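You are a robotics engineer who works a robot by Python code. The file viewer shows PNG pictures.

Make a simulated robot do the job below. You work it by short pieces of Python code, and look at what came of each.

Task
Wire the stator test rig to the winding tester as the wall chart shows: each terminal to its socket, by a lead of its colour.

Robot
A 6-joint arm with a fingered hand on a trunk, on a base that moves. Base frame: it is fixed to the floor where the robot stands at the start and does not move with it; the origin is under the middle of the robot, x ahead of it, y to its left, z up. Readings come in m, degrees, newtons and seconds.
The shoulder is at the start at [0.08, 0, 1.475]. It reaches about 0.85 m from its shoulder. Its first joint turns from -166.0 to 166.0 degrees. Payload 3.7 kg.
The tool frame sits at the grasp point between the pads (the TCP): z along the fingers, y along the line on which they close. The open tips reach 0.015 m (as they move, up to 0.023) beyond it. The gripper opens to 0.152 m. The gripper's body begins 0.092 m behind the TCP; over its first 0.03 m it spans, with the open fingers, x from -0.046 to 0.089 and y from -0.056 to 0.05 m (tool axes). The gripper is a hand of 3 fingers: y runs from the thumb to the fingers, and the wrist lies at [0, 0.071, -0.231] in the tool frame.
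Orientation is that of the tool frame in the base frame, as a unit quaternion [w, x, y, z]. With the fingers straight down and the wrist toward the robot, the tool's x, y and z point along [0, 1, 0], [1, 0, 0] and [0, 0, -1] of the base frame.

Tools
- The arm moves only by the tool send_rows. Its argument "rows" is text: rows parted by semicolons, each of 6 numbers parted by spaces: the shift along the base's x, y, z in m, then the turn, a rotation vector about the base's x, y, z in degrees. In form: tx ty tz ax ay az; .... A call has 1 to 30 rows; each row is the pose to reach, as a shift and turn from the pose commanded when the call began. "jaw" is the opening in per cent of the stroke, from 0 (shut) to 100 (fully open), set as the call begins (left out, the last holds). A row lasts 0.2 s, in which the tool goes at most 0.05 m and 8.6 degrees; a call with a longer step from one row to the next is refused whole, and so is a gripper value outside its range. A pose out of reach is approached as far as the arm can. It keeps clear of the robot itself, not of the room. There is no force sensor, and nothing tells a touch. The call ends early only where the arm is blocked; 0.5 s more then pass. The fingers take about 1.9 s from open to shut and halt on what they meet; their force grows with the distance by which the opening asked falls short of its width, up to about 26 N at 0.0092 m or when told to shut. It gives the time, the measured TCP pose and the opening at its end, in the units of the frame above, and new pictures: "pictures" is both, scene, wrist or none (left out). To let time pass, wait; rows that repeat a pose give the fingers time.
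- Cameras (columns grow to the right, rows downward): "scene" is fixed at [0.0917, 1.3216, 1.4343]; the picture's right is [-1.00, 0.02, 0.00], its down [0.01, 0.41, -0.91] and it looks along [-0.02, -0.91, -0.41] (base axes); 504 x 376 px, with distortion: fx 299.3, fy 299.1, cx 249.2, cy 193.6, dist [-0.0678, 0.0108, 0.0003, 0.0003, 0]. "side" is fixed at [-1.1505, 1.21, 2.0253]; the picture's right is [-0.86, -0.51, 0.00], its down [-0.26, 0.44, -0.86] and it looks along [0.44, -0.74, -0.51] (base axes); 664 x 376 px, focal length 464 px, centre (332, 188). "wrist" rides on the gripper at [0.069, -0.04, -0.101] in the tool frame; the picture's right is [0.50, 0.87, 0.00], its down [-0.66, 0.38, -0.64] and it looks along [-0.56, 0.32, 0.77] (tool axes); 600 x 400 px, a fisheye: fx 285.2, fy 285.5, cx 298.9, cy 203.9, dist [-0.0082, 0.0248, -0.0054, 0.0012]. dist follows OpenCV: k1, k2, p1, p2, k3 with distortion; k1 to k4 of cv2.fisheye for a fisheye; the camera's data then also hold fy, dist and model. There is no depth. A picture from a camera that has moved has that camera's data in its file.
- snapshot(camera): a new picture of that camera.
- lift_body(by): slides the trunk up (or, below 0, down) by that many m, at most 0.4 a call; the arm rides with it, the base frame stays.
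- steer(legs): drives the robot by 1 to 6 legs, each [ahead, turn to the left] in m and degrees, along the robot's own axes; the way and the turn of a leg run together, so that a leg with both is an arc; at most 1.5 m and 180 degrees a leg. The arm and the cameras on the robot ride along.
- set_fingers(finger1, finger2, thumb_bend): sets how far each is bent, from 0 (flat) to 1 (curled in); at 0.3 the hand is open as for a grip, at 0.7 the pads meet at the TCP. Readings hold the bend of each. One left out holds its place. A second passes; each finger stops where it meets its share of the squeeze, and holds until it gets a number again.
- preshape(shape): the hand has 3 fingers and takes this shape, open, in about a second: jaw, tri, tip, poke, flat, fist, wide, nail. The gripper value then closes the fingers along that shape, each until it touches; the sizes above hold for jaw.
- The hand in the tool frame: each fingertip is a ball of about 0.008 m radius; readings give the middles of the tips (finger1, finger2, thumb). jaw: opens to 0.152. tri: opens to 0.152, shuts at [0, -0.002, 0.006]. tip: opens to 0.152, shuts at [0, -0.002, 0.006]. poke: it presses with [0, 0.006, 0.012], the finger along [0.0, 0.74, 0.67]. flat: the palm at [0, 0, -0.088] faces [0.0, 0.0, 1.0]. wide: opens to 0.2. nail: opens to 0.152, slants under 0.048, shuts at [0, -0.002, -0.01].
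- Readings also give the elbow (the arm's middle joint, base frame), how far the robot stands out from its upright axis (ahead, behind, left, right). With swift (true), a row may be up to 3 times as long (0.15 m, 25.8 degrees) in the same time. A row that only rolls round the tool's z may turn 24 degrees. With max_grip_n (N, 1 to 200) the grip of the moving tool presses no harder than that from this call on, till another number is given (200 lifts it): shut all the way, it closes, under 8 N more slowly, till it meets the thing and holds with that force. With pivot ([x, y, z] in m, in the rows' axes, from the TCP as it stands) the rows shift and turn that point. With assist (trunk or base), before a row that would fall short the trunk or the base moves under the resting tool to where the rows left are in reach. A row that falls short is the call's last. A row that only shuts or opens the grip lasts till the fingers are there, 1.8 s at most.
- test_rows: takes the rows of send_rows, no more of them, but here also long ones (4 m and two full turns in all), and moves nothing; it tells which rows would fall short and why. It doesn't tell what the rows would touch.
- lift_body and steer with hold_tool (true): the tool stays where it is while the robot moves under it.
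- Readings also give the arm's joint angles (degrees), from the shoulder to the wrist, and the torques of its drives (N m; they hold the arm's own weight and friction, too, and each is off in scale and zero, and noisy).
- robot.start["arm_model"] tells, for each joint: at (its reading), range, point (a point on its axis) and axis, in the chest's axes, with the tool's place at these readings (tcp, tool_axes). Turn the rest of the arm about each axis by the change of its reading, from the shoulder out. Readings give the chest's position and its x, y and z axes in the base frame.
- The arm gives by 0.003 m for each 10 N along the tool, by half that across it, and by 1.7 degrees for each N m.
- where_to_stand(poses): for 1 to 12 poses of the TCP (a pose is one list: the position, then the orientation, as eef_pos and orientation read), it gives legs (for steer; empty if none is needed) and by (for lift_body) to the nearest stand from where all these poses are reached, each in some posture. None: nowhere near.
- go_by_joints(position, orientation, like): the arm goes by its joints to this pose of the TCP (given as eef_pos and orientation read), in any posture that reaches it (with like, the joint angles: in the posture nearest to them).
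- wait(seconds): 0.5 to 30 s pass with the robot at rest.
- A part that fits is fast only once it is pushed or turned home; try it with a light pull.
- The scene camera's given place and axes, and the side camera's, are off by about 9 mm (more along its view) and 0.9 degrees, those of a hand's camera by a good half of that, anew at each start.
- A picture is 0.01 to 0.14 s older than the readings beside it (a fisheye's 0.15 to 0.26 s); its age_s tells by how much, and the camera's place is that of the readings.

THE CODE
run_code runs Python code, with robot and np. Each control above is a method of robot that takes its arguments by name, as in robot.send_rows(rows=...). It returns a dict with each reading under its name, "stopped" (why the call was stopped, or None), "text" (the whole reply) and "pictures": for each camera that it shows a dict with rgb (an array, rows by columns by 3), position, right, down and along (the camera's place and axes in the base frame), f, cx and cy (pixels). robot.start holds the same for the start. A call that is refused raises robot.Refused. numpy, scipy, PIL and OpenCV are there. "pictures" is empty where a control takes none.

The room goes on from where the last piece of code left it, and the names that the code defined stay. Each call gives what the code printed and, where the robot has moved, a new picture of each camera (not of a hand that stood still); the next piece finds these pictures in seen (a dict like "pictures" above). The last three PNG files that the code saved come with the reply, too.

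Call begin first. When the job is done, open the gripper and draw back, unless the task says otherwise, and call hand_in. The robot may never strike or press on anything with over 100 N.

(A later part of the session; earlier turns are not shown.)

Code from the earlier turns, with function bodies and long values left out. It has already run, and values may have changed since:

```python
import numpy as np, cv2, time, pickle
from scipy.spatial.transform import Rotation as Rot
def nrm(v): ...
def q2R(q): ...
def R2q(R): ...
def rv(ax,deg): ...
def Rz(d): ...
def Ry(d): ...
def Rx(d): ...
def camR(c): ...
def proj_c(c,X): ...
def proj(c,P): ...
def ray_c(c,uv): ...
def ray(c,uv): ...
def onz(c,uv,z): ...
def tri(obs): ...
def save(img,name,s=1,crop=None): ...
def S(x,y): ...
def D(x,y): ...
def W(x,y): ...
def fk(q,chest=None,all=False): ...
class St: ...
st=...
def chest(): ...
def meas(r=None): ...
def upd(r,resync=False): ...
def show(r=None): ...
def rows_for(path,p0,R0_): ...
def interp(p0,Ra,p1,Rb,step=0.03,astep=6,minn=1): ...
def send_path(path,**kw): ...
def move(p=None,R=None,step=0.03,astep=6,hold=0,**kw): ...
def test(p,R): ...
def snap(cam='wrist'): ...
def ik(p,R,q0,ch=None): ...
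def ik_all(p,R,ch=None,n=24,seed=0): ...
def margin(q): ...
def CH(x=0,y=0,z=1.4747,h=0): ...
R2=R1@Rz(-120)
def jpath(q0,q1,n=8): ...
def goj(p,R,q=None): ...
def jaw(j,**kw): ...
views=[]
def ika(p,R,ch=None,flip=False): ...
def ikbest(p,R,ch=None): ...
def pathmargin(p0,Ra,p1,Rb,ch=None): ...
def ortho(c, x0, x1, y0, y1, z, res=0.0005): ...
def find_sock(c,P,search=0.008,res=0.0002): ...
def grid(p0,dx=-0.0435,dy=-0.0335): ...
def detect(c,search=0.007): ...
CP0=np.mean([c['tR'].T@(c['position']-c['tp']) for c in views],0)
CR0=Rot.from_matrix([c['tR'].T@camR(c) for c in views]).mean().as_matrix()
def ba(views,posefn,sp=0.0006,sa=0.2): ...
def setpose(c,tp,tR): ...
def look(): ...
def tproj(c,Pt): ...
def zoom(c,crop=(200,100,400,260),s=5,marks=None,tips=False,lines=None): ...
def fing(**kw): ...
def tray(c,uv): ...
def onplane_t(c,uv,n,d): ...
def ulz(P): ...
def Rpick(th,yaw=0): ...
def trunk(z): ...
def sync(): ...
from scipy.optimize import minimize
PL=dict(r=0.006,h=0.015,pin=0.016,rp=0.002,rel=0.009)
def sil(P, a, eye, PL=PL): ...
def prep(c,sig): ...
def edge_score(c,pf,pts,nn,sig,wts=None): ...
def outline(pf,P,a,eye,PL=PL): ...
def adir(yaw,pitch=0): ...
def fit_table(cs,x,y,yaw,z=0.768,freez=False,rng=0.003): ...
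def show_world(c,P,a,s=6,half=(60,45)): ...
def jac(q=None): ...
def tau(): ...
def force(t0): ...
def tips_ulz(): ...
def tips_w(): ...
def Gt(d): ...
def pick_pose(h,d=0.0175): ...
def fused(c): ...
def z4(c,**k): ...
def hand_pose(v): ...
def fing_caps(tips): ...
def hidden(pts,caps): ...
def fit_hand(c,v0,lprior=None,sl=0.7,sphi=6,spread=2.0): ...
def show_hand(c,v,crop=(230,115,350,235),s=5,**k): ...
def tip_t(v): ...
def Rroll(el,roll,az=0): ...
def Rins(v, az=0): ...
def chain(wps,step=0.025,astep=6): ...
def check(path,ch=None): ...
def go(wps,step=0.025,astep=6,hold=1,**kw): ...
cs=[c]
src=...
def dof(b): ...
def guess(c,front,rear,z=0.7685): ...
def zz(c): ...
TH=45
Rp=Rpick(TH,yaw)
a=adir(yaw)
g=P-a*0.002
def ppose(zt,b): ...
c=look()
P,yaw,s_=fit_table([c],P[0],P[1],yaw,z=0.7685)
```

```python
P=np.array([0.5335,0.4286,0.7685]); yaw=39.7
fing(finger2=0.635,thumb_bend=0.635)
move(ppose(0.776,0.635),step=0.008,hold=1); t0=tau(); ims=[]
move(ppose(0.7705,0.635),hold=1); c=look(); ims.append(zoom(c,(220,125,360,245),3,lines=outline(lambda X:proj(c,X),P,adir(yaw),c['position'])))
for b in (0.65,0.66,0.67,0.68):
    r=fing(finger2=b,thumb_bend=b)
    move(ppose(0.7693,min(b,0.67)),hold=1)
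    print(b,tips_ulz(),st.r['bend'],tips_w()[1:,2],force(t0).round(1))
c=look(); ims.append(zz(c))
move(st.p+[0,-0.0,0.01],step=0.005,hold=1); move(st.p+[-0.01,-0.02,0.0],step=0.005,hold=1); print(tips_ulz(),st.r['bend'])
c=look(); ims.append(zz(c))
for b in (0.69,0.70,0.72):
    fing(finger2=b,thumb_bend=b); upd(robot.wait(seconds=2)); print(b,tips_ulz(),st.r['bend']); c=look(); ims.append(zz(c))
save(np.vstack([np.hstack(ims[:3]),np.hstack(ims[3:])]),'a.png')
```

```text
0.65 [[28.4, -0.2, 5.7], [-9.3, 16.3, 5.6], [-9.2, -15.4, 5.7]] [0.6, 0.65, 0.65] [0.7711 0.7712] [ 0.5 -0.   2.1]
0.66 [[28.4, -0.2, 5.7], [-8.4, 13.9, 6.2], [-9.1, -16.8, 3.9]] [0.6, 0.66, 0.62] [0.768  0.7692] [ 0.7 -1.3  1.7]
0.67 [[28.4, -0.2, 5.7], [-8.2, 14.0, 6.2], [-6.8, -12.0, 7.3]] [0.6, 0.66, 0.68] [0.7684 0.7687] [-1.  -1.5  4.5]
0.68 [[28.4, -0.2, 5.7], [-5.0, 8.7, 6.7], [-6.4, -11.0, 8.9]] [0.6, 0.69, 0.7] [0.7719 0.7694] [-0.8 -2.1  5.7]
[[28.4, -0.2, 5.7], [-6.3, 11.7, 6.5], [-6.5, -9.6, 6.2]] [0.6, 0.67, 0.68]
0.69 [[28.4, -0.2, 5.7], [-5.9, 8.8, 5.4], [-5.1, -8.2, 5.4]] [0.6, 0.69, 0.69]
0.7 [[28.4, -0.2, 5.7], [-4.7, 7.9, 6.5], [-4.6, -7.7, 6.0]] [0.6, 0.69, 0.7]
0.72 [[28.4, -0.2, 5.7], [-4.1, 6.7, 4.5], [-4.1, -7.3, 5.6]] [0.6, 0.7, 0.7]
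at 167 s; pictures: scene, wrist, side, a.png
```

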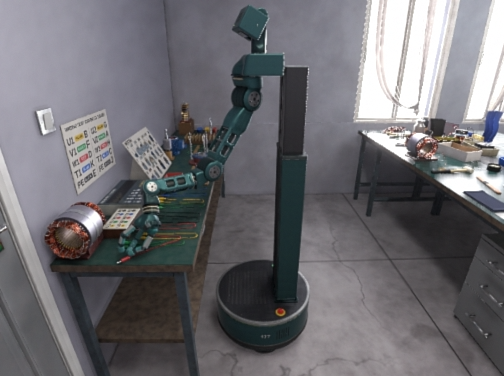

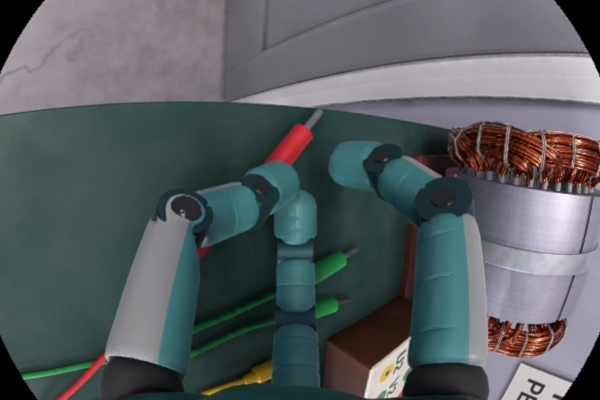

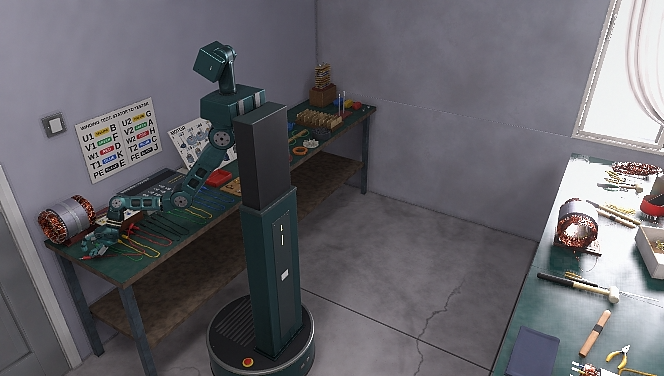

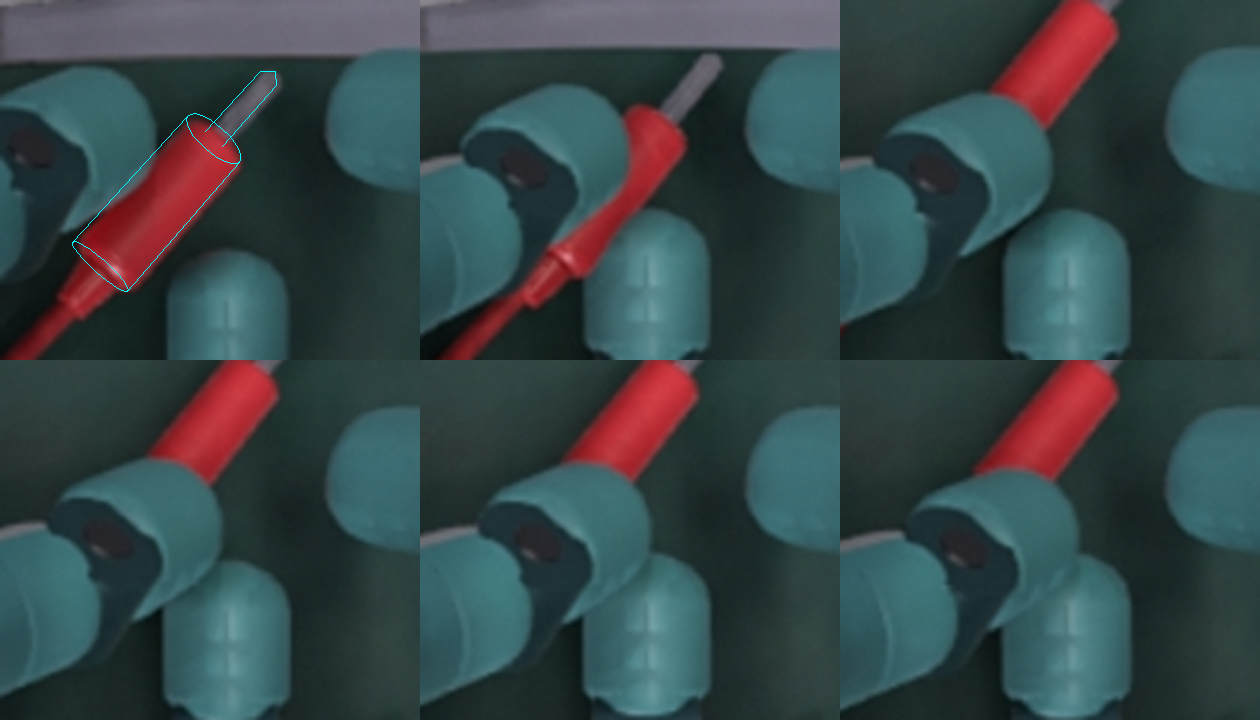

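```python
src=r'''
def Rv(yaw=0,th=90,rho=0):
    # tool x along the plug; th: elevation of the fingers; rho: roll about the plug that lowers the thumb
    return Rz(yaw)@Rx(-rho)@Ry(-(90-th))@Rz(-30)@R2
def tips_t(): return (np.array(st.r['fingertips'])*1000).round(1).tolist()
'''
open('h16.py','w').write(src); exec(src)
print(Rv(0),(Rv(0,90,10)@[0,-1,0]))
go([(st.p+[0,0,0.05],None)],jaw=60)
P=np.array([0.521,0.2822,0.7685]); yaw=-0.5
go([([0.50,0.29,0.83],Rv(0,70))]); c=look()
P,yaw,s_=fit_table([c],P[0],P[1],yaw,z=0.7685); print(P,yaw,s_)
ims=[z4(c,lines=outline(lambda X:proj(c,X),P,adir(yaw),c['position']))]
fing(finger1=0.69,finger2=0.69,thumb_bend=0.605); print(tips_t())
Rp=Rv(yaw,90); g=P-adir(yaw)*0.001
def vpose(zt,yt): return np.array([g[0],g[1],zt])-Rp@np.array([0,yt,0.006])
go([(vpose(0.80,-0.011),Rp)]); move(vpose(0.776,-0.011),step=0.008,hold=1); t0=tau()
move(vpose(0.771,-0.011),hold=1); print(tips_t(),tips_w()[:,2],force(t0).round(1))
c=look(); ims.append(z4(c,lines=outline(lambda X:proj(c,X),P,adir(yaw),c['position'])))
save(np.hstack(ims),'a.png')
```

```text
[[ 1. -0.  0.]
 [-0. -1.  0.]
 [ 0.  0. -1.]] [ 0.      0.9848 -0.1736]
[0.5195 0.282  0.7685] -0.11390562528654363 4.046518767527186
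[[14.9, 9.4, 8.6], [-16.5, 9.4, 8.1], [0.1, -27.0, 6.1]]
[[9.0, 4.8, 6.4], [-10.3, 6.2, 6.3], [0.1, -27.0, 6.1]] [0.7714 0.7715 0.7718] [ 0.1 -1.2  1.4]
at 175 s; pictures: scene, wrist, side, a.png
```

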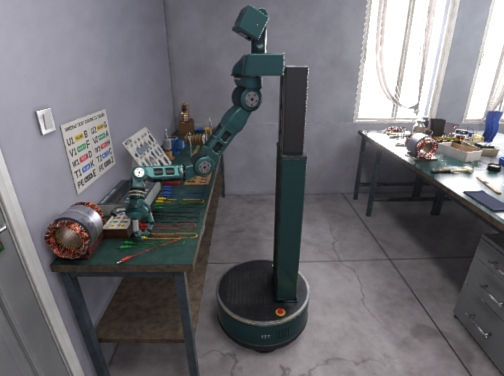

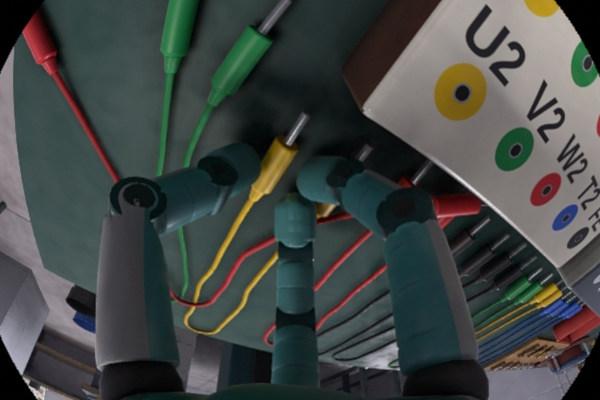

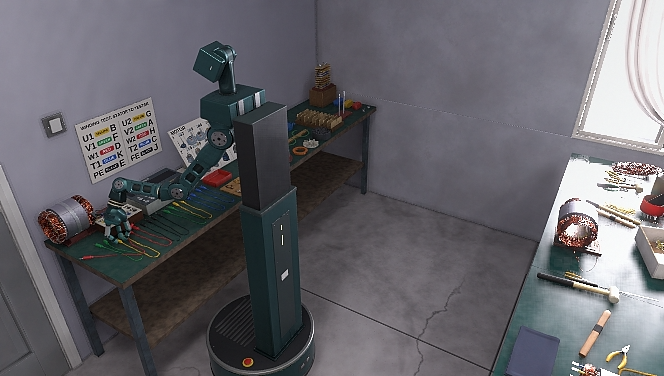

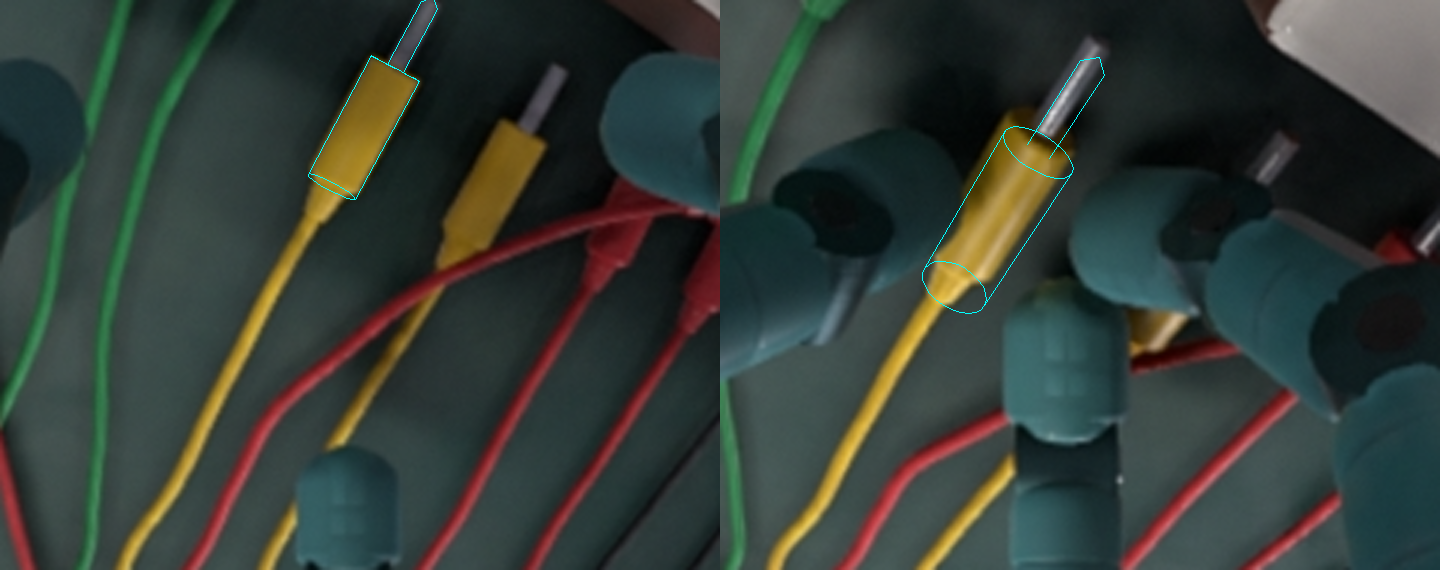

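```python
P2,yaw2,s_=fit_table([c],P[0]+0.002,P[1]+0.001,yaw,z=0.7685); print(P2,yaw2,s_, c['fp']-c['cp'])
P3,yaw3,s_=fit_table([c],P[0]+0.002,P[1]+0.001,yaw,z=0.7685,freez=True); print(P3,yaw3,s_)
g=P2-adir(yaw)*0.001
move(vpose(0.771,-0.009),hold=1)
for zt in (0.770,0.769,0.768):
    move(vpose(zt,-0.009),hold=1); print(zt,tips_t(),tips_w()[:,2],force(t0).round(1))
ims=[]; c=look(); ims.append(zz(c))
for b in (0.63,0.65,0.67):
    fing(thumb_bend=b); print(b,tips_t(),st.r['bend'],tips_w()[:,2],force(t0).round(1)); c=look(); ims.append(zz(c))
move(st.p+[0,0,0.012],step=0.004,hold=1); print(tips_t(),st.r['bend']); c=look(); ims.append(zz(c))
upd(robot.wait(seconds=3)); c=look(); ims.append(zz(c))
save(np.vstack([np.hstack(ims[:3]),np.hstack(ims[3:])]),'a.png')
```

```text
[0.5219 0.2835 0.7685] -0.8150741157908603 3.054012811498437 [ 0.0004 -0.0005  0.0004]
[0.5181 0.2809 0.7587] 0.49188039381698734 3.3229148654087606
0.77 [[9.0, 4.8, 6.4], [-10.3, 6.2, 6.3], [0.1, -27.0, 6.1]] [0.7699 0.77   0.7703] [ 0.6  0.2 -0.8]
0.769 [[9.0, 4.8, 6.4], [-10.3, 6.2, 6.3], [0.1, -27.0, 6.1]] [0.7696 0.7697 0.77  ] [ 0.9 -1.1  3.4]
0.768 [[9.0, 4.8, 6.4], [-8.6, 6.0, 5.6], [0.1, -27.0, 6.1]] [0.7698 0.7706 0.7702] [ 0.8 -0.9  4.2]
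0.63 [[9.1, 4.5, 6.9], [-7.8, 5.5, 7.1], [-0.9, -22.2, 7.0]] [0.69, 0.69, 0.63] [0.7696 0.7694 0.7696] [-1.6 -1.3  5.9]
0.65 [[8.1, 4.9, 6.8], [-7.0, 4.1, 6.9], [0.1, -21.5, 6.6]] [0.7, 0.7, 0.64] [0.77   0.7699 0.7703] [-1.7 -1.3  6.3]
0.67 [[9.2, 5.3, 6.3], [-11.8, 7.1, 8.3], [-0.2, -16.2, 6.2]] [0.69, 0.67, 0.66] [0.7709 0.7689 0.7711] [-3.1 -2.5  8.9]
[[7.9, 5.1, 5.6], [-8.1, 4.8, 6.2], [0.3, -13.9, 5.9]] [0.69, 0.69, 0.67]
at 185 s; pictures: scene, wrist, side, a.png
```

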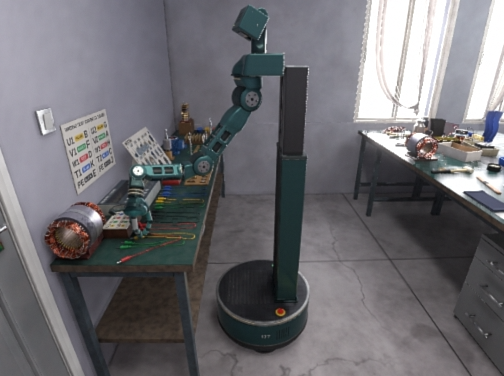

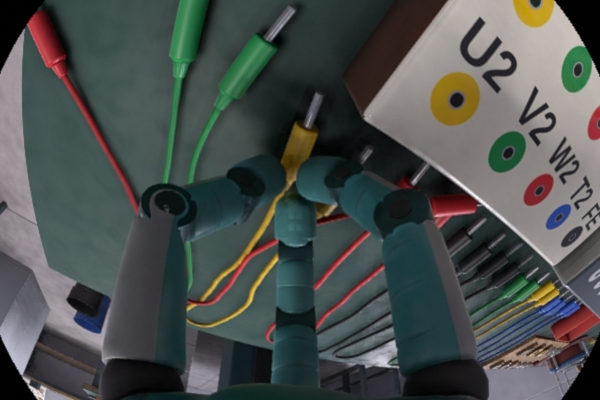

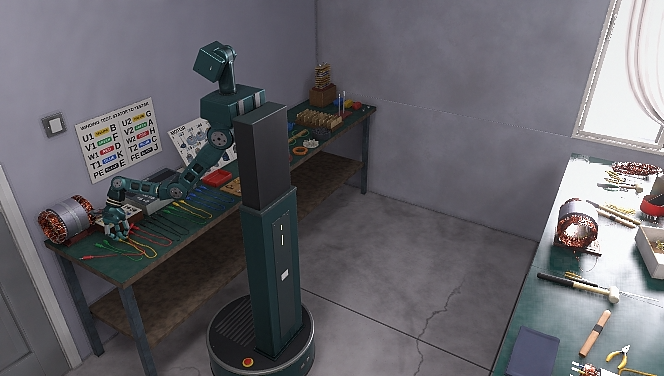

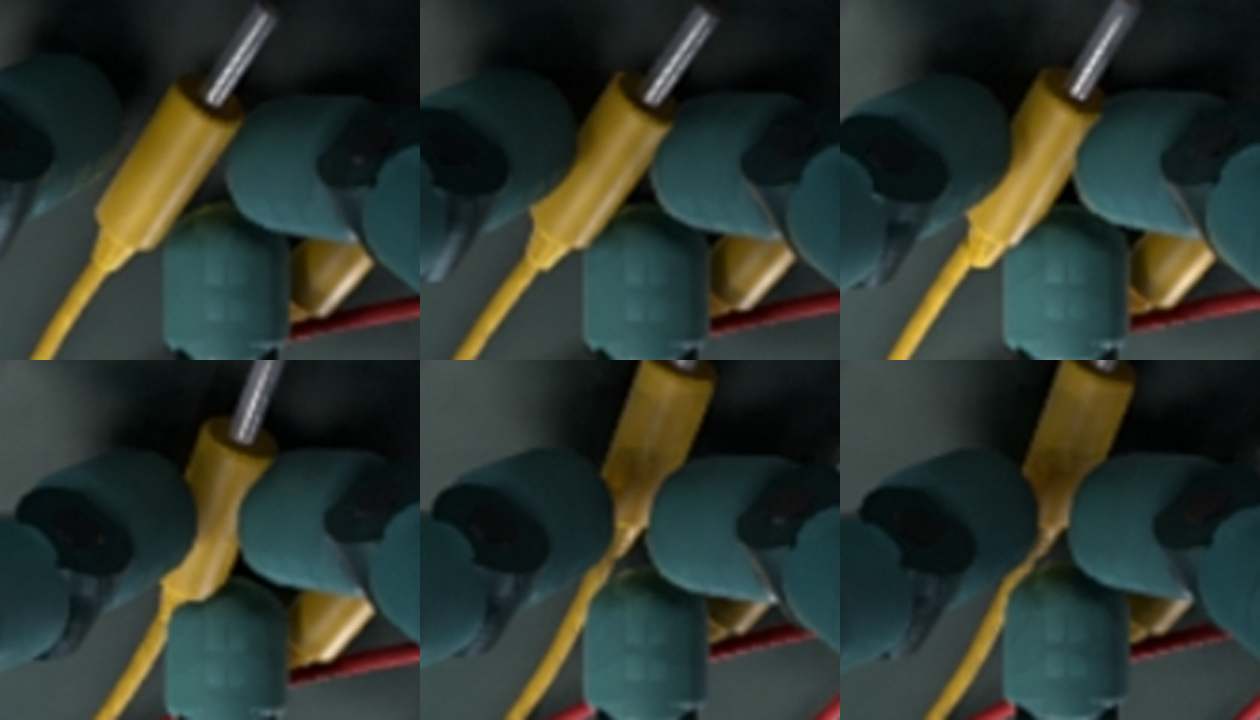

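```python
def fit_dims(cs,P,yaw):
    def sc(v,sig):
        pl=dict(r=v[4]/1000,h=v[5]/1000,pin=v[6]/1000,rp=v[7]/1000); t=0
        for c in cs:
            pts,nn,tag=sil(v[:3]/1000,adir(v[3]*3),c['position'],pl); t+=edge_score(c,lambda X:proj(c,X),pts,nn,sig).mean()
        return -t/len(cs)
    v=np.r_[np.array(P)*1000,yaw/3,6,15,18,2]
    for sig in (1.0,0.6,0.5):
        s=minimize(sc,v,args=(sig,),method='Nelder-Mead',options=dict(initial_simplex=np.vstack([v,v+np.eye(8)*0.4]),xatol=0.02,fatol=1e-4,maxfev=1500)); v=s.x
    return v.round(2),round(-s.fun,2)
print(fit_dims([views[i] for i in (0,2,11)],[0.521,0.2822,0.7682],-0.5))
print(fit_dims([views[i] for i in (0,1,2)],[0.5215,0.248,0.7682],-0.5))
print(fit_dims([views[i] for i in (1,3,4)],[0.5244,-0.0234,0.7685],4.8))
c=look()
save(zoom(c,(230,80,370,240),6,tips=True),'a.png')
save(seen['side']['rgb'],'b.png',10,(80,200,160,270))
```

```text
(array([521.04, 282.23, 768.08,  -0.2 ,   6.05,  14.43,  16.88,   1.87]), np.float64(3.69))
(array([522.81, 247.98, 767.93,  -0.08,   6.15,  14.57,  17.1 ,   2.04]), np.float64(3.68))
(array([524.51, -24.36, 768.43,   1.77,   6.04,  14.74,  17.75,   2.  ]), np.float64(2.96))
at 185 s; pictures: a.png, b.png
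```

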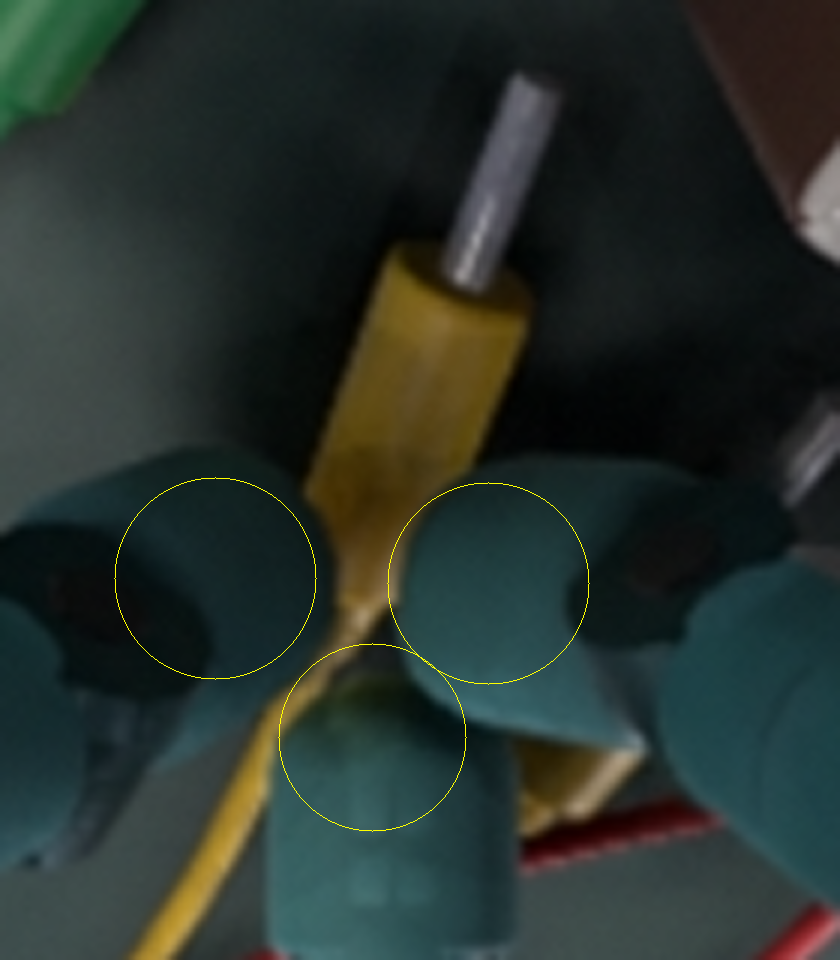

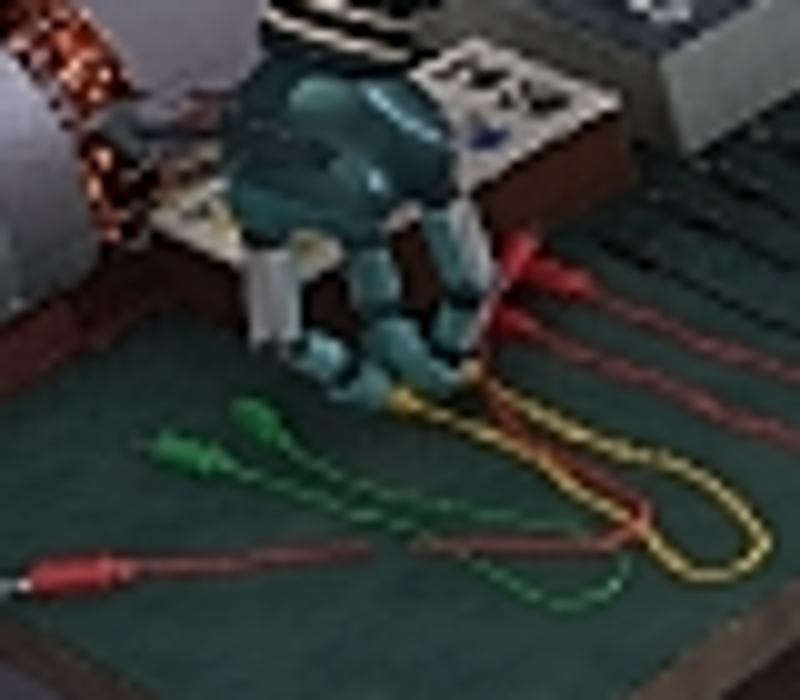

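```python
PL.update(r=0.006,h=0.0146,pin=0.0172)
def tip_t(v):
    P,a=hand_pose(v); return P+a*(PL['h']+PL['pin'])
fing(finger1=0.62,finger2=0.62,thumb_bend=0.6)
go([(st.p+[-0.01,0,0.06],None),([0.54,0.15,0.90],Rroll(55,0))],jaw=100)
trunk(1.37)
plan2=[([0.60,0.16,0.89],Rroll(55,0)),([0.61,0.02,0.89],Rroll(50,0)),([0.61,0.02,0.89],Rroll(50,45)),([0.61,0.14,0.89],Rroll(50,45)),
 ([0.61,0.05,0.89],Rroll(55,80)),([0.61,0.0,0.89],Rroll(80,60)),([0.61,0.08,0.89],Rroll(80,40)),([0.60,0.05,0.91],Rroll(30,30)),([0.60,0.0,0.91],Rroll(20,0)),
 ([0.60,0.05,0.90],Rroll(25,-40)),([0.58,0.0,0.90],Rroll(30,-80)),([0.56,0.02,0.90],Rroll(30,-120)),([0.58,0.0,0.90],Rroll(35,-150)),([0.60,0.0,0.90],Rroll(45,-180)),
 ([0.60,0.08,0.90],Rroll(50,-180)),([0.60,0.10,0.90],Rroll(50,-210)),([0.61,0.0,0.90],Rroll(55,-210)),([0.61,0.0,0.90],Rroll(70,-200)),([0.61,0.08,0.90],Rroll(70,-210)),([0.61,0.08,0.90],Rroll(45,-230)),([0.60,0.05,0.90],Rroll(45,-180,20))]
a=(st.p,st.R)
for b in plan2:
    print(check(interp(np.array(a[0]),a[1],np.array(b[0]),b[1])),end=' '); a=b
```

```text
(26, 6) (25, 4) (27, 4) (55, 5) (56, 5) (37, 8) (32, 3) (33, 10) (51, 5) (40, 5) (29, 4) (30, 4) (38, 4) (51, 5) (49, 4) (52, 4) (52, 7) (48, 6) (48, 3) (48, 10) (52, 4)
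at 191 s; pictures: scene, wrist, side
```

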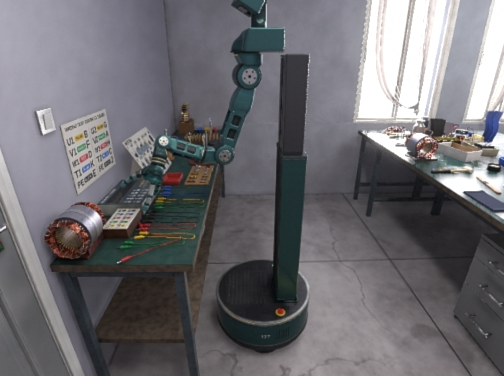

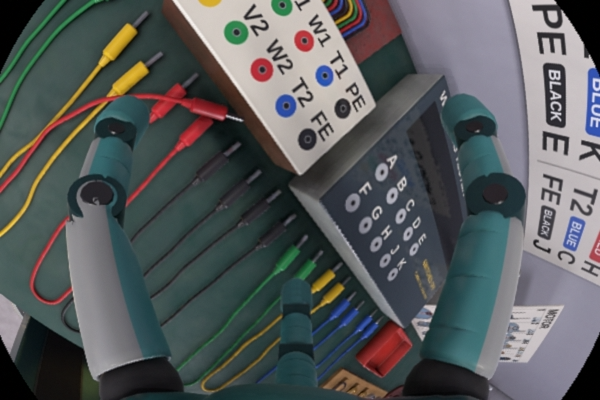

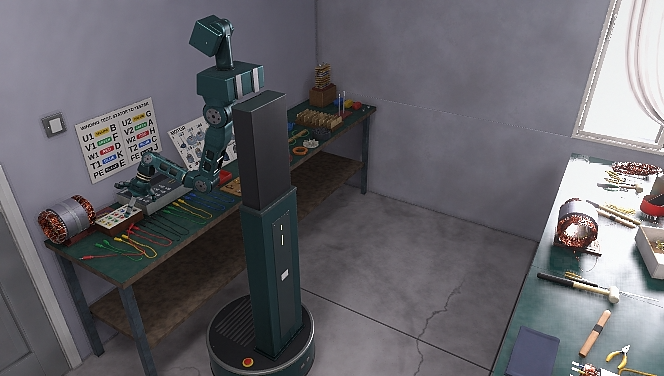

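```python
jaw(15)
views2=[]
for p,R in plan2:
    go([(p,R)],hold=2); c=look(); c['obs']=detect(c,0.006); views2.append(c); print(len(c['obs']),end=' ')
def fused_r(c):
    L=[(c['tp'],c['tR']),(c['pos0']-c['R0']@CR0.T@CP0,c['R0']@CR0.T)]
    if 'q' in c: L.append(fk(c['q'],c['ch']))
    return np.mean([a for a,b in L],0),Rot.from_matrix([b for a,b in L]).mean().as_matrix()
allv=[c for c in views+views2 if len(c['obs'])>=4]
for nm,fn in [('fused',fused_r),('cmd',lambda c:(c.get('cp',c['tp']),c.get('cR',c['tR'])))]:
    s,(cp,cR,S_,d)=ba(allv,fn,0.0006,0.15)
    print('\n',nm,'cost',round(s.cost,1),'CP',cp,np.degrees(s.x[3:6]).round(2),'U1',S_['U1'],'A',S_['A'],s.x[[9,13,14,15]],'pose sd',d[:,:3].std(0),np.degrees(d[:,3:].std(0)).round(2))
```

```text
18 10 12 8 8 16 15 17 9 5 10 14 16 6 4 7 11 15 9 8 8 
 fused cost 99.6 CP [ 0.0735 -0.0395 -0.1019] [-0.19 -0.03  0.19] U1 [0.6432 0.2583 0.8102] A [0.6436 0.0477 0.8201] [-0.1642 -0.1781 -0.0004 -0.0005] pose sd [0.0005 0.0007 0.0005] [0.12 0.11 0.18]

 cmd cost 123.5 CP [ 0.0734 -0.0399 -0.1033] [-0.14  0.01  0.15] U1 [0.6425 0.2595 0.81  ] A [0.6434 0.0482 0.82  ] [-0.0265 -0.0423 -0.0006 -0.0006] pose sd [0.0007 0.0007 0.0005] [0.15 0.12 0.22]
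at 230 s; pictures: scene, wrist, side
```

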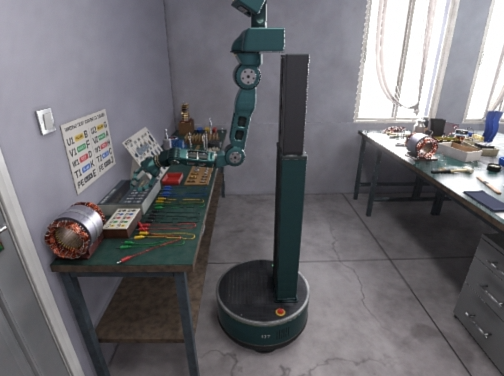

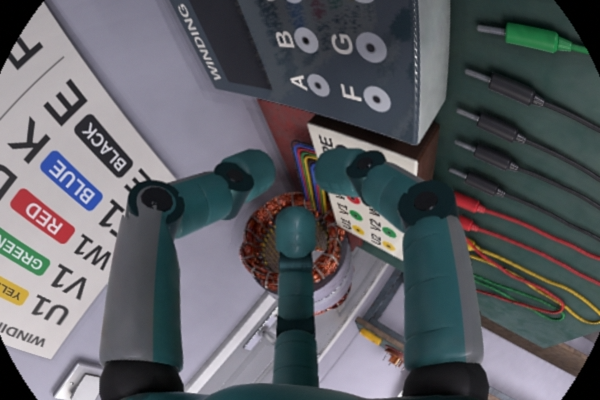

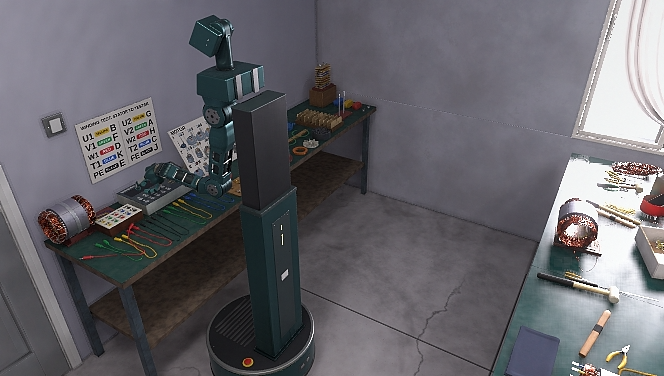

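```python
s,(CP,CR,SOCK,d)=ba(allv,fused_r,0.0006,0.15)
for c,dd in zip(allv,d):
    tp,tR=fused_r(c); setpose(c,tp+dd[:3],Rot.from_rotvec(dd[3:]).as_matrix()@tR)
E=np.array([c['fp']-c['cp'] for c in allv if 'cp' in c]); print('true-cmd',E.mean(0),E.std(0))
E=np.array([c['fp']-c['tp'] for c in allv if 'cp' in c]); print('true-meas',E.mean(0),E.std(0))
print(fit_dims([views[i] for i in (0,2,11)],[0.521,0.2822,0.7662],-0.5))
pickle.dump(dict(CP=CP,CR=CR,CP0=CP0,CR0=CR0,SOCK=SOCK),open('cal.pkl','wb'))
TABLE=0.760; ZP=0.7662
go([([0.57,0.1,0.90],Rroll(25,-150)),([0.56,0.15,0.90],Rroll(22,-90)),([0.54,0.2,0.90],Rroll(25,-30)),([0.52,0.25,0.88],Rv(0,55))])
trunk(1.28)
go([([0.505,0.29,0.82],Rv(0,75))],jaw=60); c=look()
save(c['rgb'],'a.png',2)
```

```text
true-cmd [-0.0002 -0.0004  0.0008] [0.0008 0.0007 0.0005]
true-meas [ 0.0003 -0.0005  0.0002] [0.0007 0.0008 0.0008]
(array([521.78, 282.7 , 766.19,  -0.19,   6.04,  14.43,  16.81,   1.86]), np.float64(3.69))
at 242 s; pictures: scene, wrist, side, a.png
```

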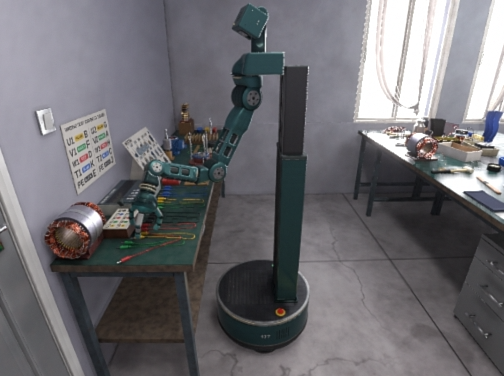

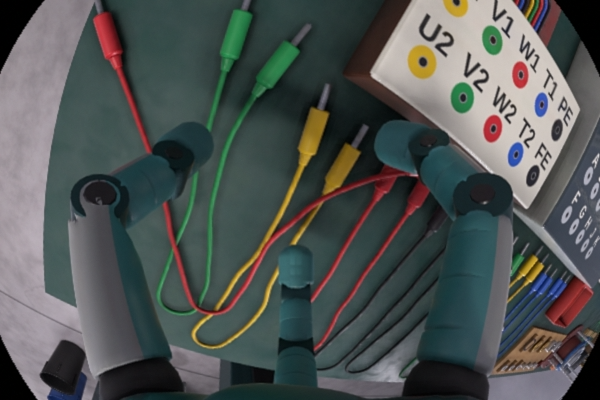

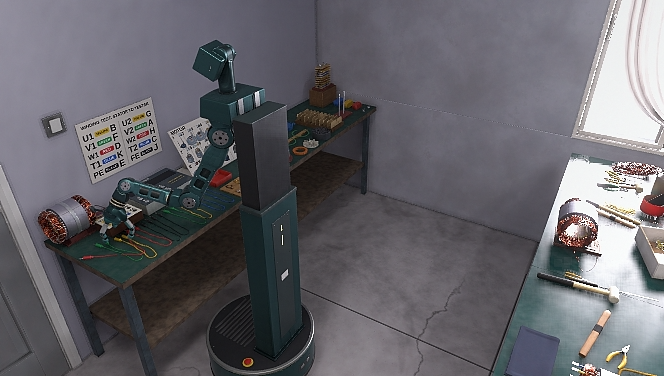

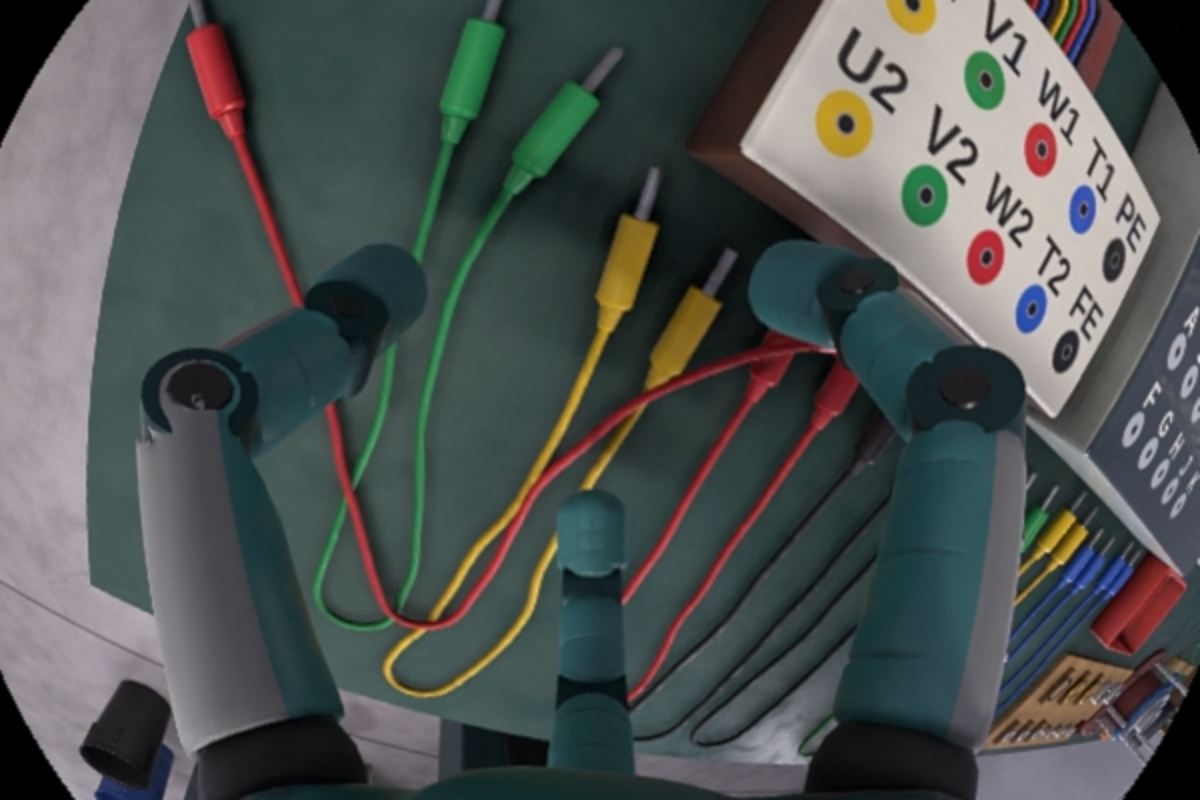

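```python
PL.update(h=0.0145,pin=0.017)
P,yaw=guess(c,(320,111),(307,152),ZP); P,yaw,s_=fit_table([c],P[0],P[1],yaw,z=ZP); print(P,yaw,s_)
fing(finger1=0.70,finger2=0.70,thumb_bend=0.61); upd(robot.wait(seconds=1)); print(tips_t())
Rp=Rv(yaw,90); g=P.copy()
go([(vpose(0.80,-0.011),Rp)]); move(vpose(0.775,-0.011),step=0.008,hold=1); t0=tau()
c=look(); P2,yaw2,s_=fit_table([c],P[0],P[1],yaw,z=ZP); print(P2,yaw2,s_,'tool',c['fR'].T@(P2-c['fp']))
ims=[zoom(c,(220,125,360,245),3,lines=outline(lambda X:proj(c,X),P2,adir(yaw2),c['position']))]
for zt in (0.771,0.770,0.769,0.768):
    move(vpose(zt,-0.011),hold=1); print(zt,tips_t(),tips_w()[:,2],force(t0).round(1))
c=look(); ims.append(zz(c))
r=jaw(0,max_grip_n=5); upd(robot.wait(seconds=1)); print(r['gripper_width'],tips_t(),st.r['bend'],tips_w()[:,2],force(t0).round(1)); c=look(); ims.append(zz(c))
move(st.p+[0,0,0.006],step=0.002,hold=1); print(tips_t(),st.r['bend']); c=look(); ims.append(zz(c))
move(st.p+[0,0,0.01],step=0.004,hold=1); print(tips_t(),st.r['bend']); c=look(); ims.append(zz(c))
upd(robot.wait(seconds=3)); c=look(); ims.append(zz(c))
save(np.vstack([np.hstack(ims[:3]),np.hstack(ims[3:])]),'a.png')
```

```text
[0.5314 0.2835 0.7662] 12.271544609374534 4.216085225781602
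[[7.8, 3.8, 7.0], [-7.7, 5.1, 5.9], [0.0, -25.1, 6.5]]
[0.5353 0.2808 0.7662] 10.325819130659283 3.4470338019349787 tool [ 0.0034 -0.0072  0.0153]
0.771 [[8.0, 3.5, 7.6], [-7.1, 4.5, 5.7], [0.0, -25.1, 6.5]] [0.7725 0.7742 0.7734] [-0.7  0.4  2.4]
0.77 [[6.9, 3.8, 5.8], [-7.4, 4.5, 6.4], [0.0, -25.1, 6.5]] [0.7712 0.7703 0.7701] [-3.   0.3  3.3]
0.769 [[6.3, 4.0, 3.9], [-7.4, 4.5, 6.4], [0.0, -25.1, 6.5]] [0.7737 0.7709 0.7707] [-5.8  0.4  3.8]
0.768 [[6.8, 3.3, 5.6], [-7.4, 4.5, 6.4], [0.0, -25.1, 6.5]] [0.7727 0.7716 0.7715] [-3.3  0.1  3.7]
0.0106 [[3.2, 2.2, 6.5], [-6.7, 4.3, 6.9], [0.0, -19.1, 5.8]] [0.71, 0.69, 0.63] [0.7696 0.7691 0.7703] [-0.5  0.2  3.3]
[[3.8, 2.0, 5.3], [-6.7, 4.3, 6.9], [0.0, -19.1, 5.8]] [0.71, 0.69, 0.63]
[[5.9, 2.6, 6.9], [-7.4, 4.1, 8.0], [-0.3, -19.2, 4.9]] [0.71, 0.69, 0.63]
at 258 s; pictures: scene, wrist, side, a.png
```

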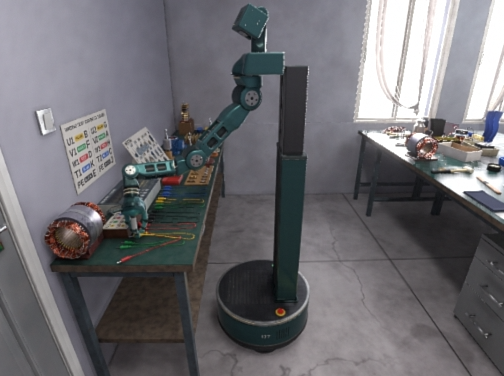

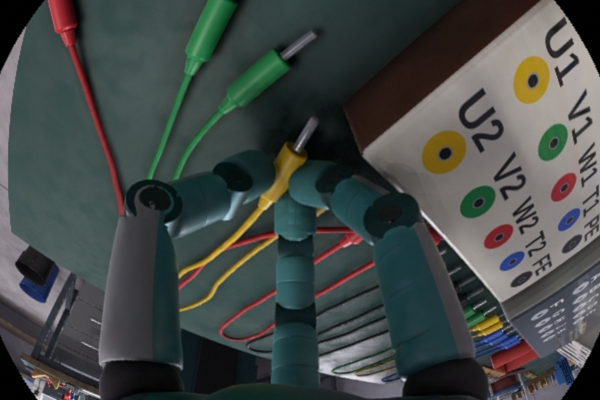

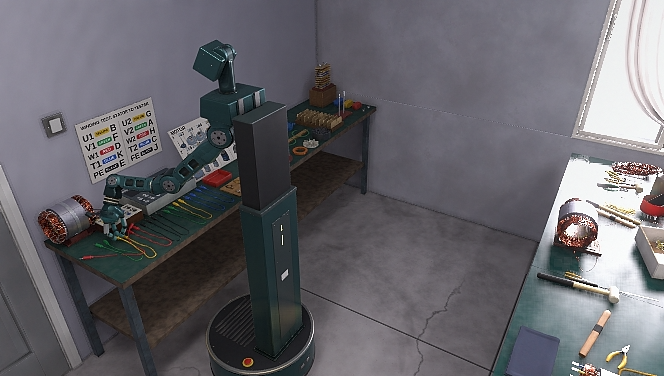

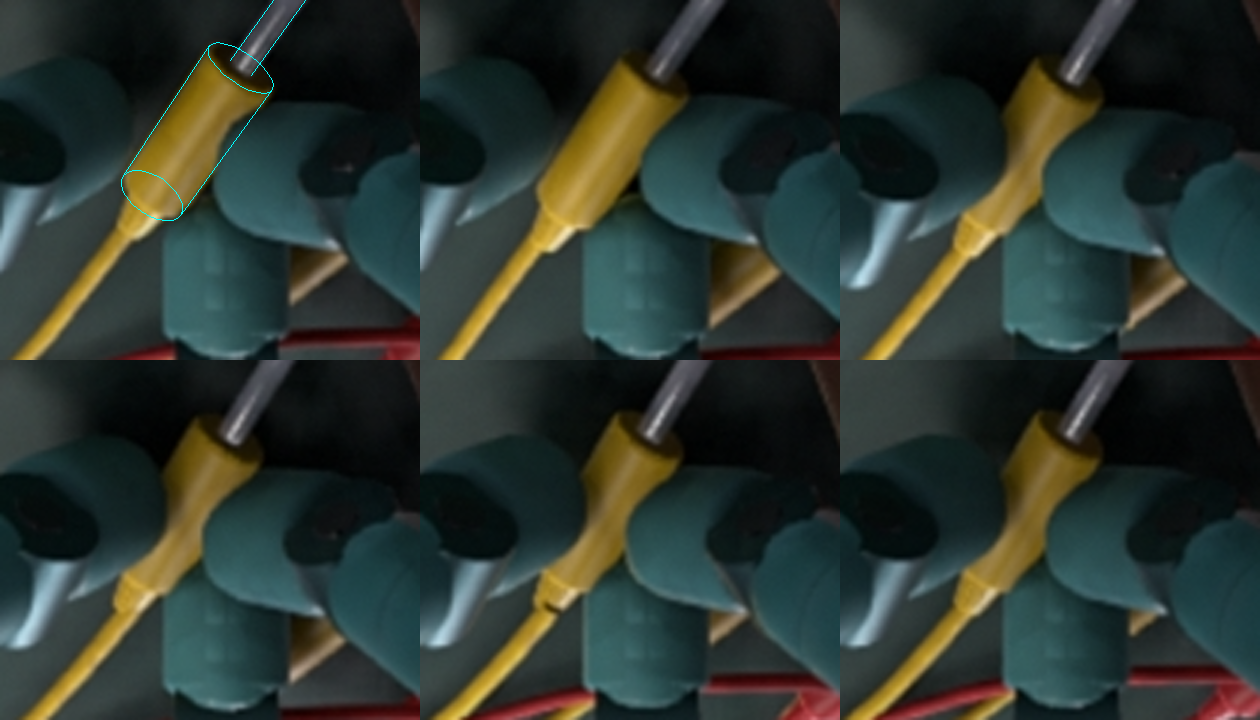

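```python
src=r'''
def hand_pose(v):
    # v: x,y,z of the centre in the tool frame (mm); angle from tool z toward +x; angle toward +y (deg)
    th,ph=np.radians(v[3]),np.radians(v[4])
    return np.array(v[:3])/1000,np.array([np.sin(th)*np.cos(ph),np.sin(ph),np.cos(th)*np.cos(ph)])
def fith(c,v0,**k):
    t=c['tips']*1000
    k.setdefault('lprior',t[2,1]+11.3)
    return fit_hand(c,v0,**k)
def low_pose(xy,R,zt,pt=(0,-0.008,0.006),tips=None):
    # TCP such that the tool point pt is over xy and the lowest fingertip's middle is at height zt
    tips=np.array(st.r['fingertips']) if tips is None else tips
    p=np.r_[xy[:2],0]-R@np.array(pt); p[2]=zt-(tips@R.T)[:,2].min(); return p
'''
open('h17.py','w').write(src); exec(src)
v,s_=fith(c,[3,-8,10,90,0]); print(v,s_); ims=[show_hand(c,v,(220,105,360,245),3)]
xy=np.array([0.495,0.283]); tp0=np.array(st.r['fingertips'])
go([(low_pose(xy,Rv(5,90),0.785),Rv(5,90))],step=0.01)
go([(low_pose(xy,Rv(5,90),0.772),Rv(5,90))],step=0.005); t0=tau()
for th,rho in ((75,3),(60,8),(48,12),(38,16)):
    R=Rv(5,th,rho); go([(low_pose(xy,R,0.7712,tips=tp0),R)],astep=3); c=look()
    v,s_=fith(c,[v[0],v[1],v[2],min(v[3],th+20),v[4]]); print(th,tips_t(),tips_w()[:,2],force(t0).round(1),v.round(1),round(s_,2)); ims.append(show_hand(c,v,(220,105,360,245),3))
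ims.append(zoom(c,(220,105,360,245),3))
save(np.vstack([np.hstack(ims[:3]),np.hstack(ims[3:])]),'a.png')
```

```text
[ 4.5741 -8.9533  9.1232 88.5706 -1.4877] 3.5124329369779423
75 [[5.9, 2.6, 6.9], [-7.4, 4.1, 8.0], [0.4, -18.0, 5.2]] [0.7757 0.7713 0.7748] [-1.1 -1.5  5.9] [ 3.  -8.  13.8 76.2  2.6] 3.53
60 [[5.0, 2.5, 6.6], [-7.4, 4.1, 8.0], [0.2, -16.6, 5.1]] [0.7783 0.7713 0.7746] [-3.1  0.   6.8] [ 0.1 -6.6 18.3 68.1  2.2] 3.53
48 [[5.0, 2.5, 6.6], [-7.4, 4.1, 8.0], [-0.3, -15.5, 5.6]] [0.7805 0.7717 0.7741] [-0.9  2.8  3.6] [-5.9 -4.8 27.  77.2 -2.4] 3.49
38 [[4.0, 2.8, 7.0], [-7.2, 4.3, 8.9], [0.3, -14.8, 4.5]] [0.7803 0.7711 0.7741] [ 6.4  6.5 -2.2] [-8.8 -3.9 29.4 47.6  2. ] 3.14
at 266 s; pictures: scene, wrist, side, a.png
```

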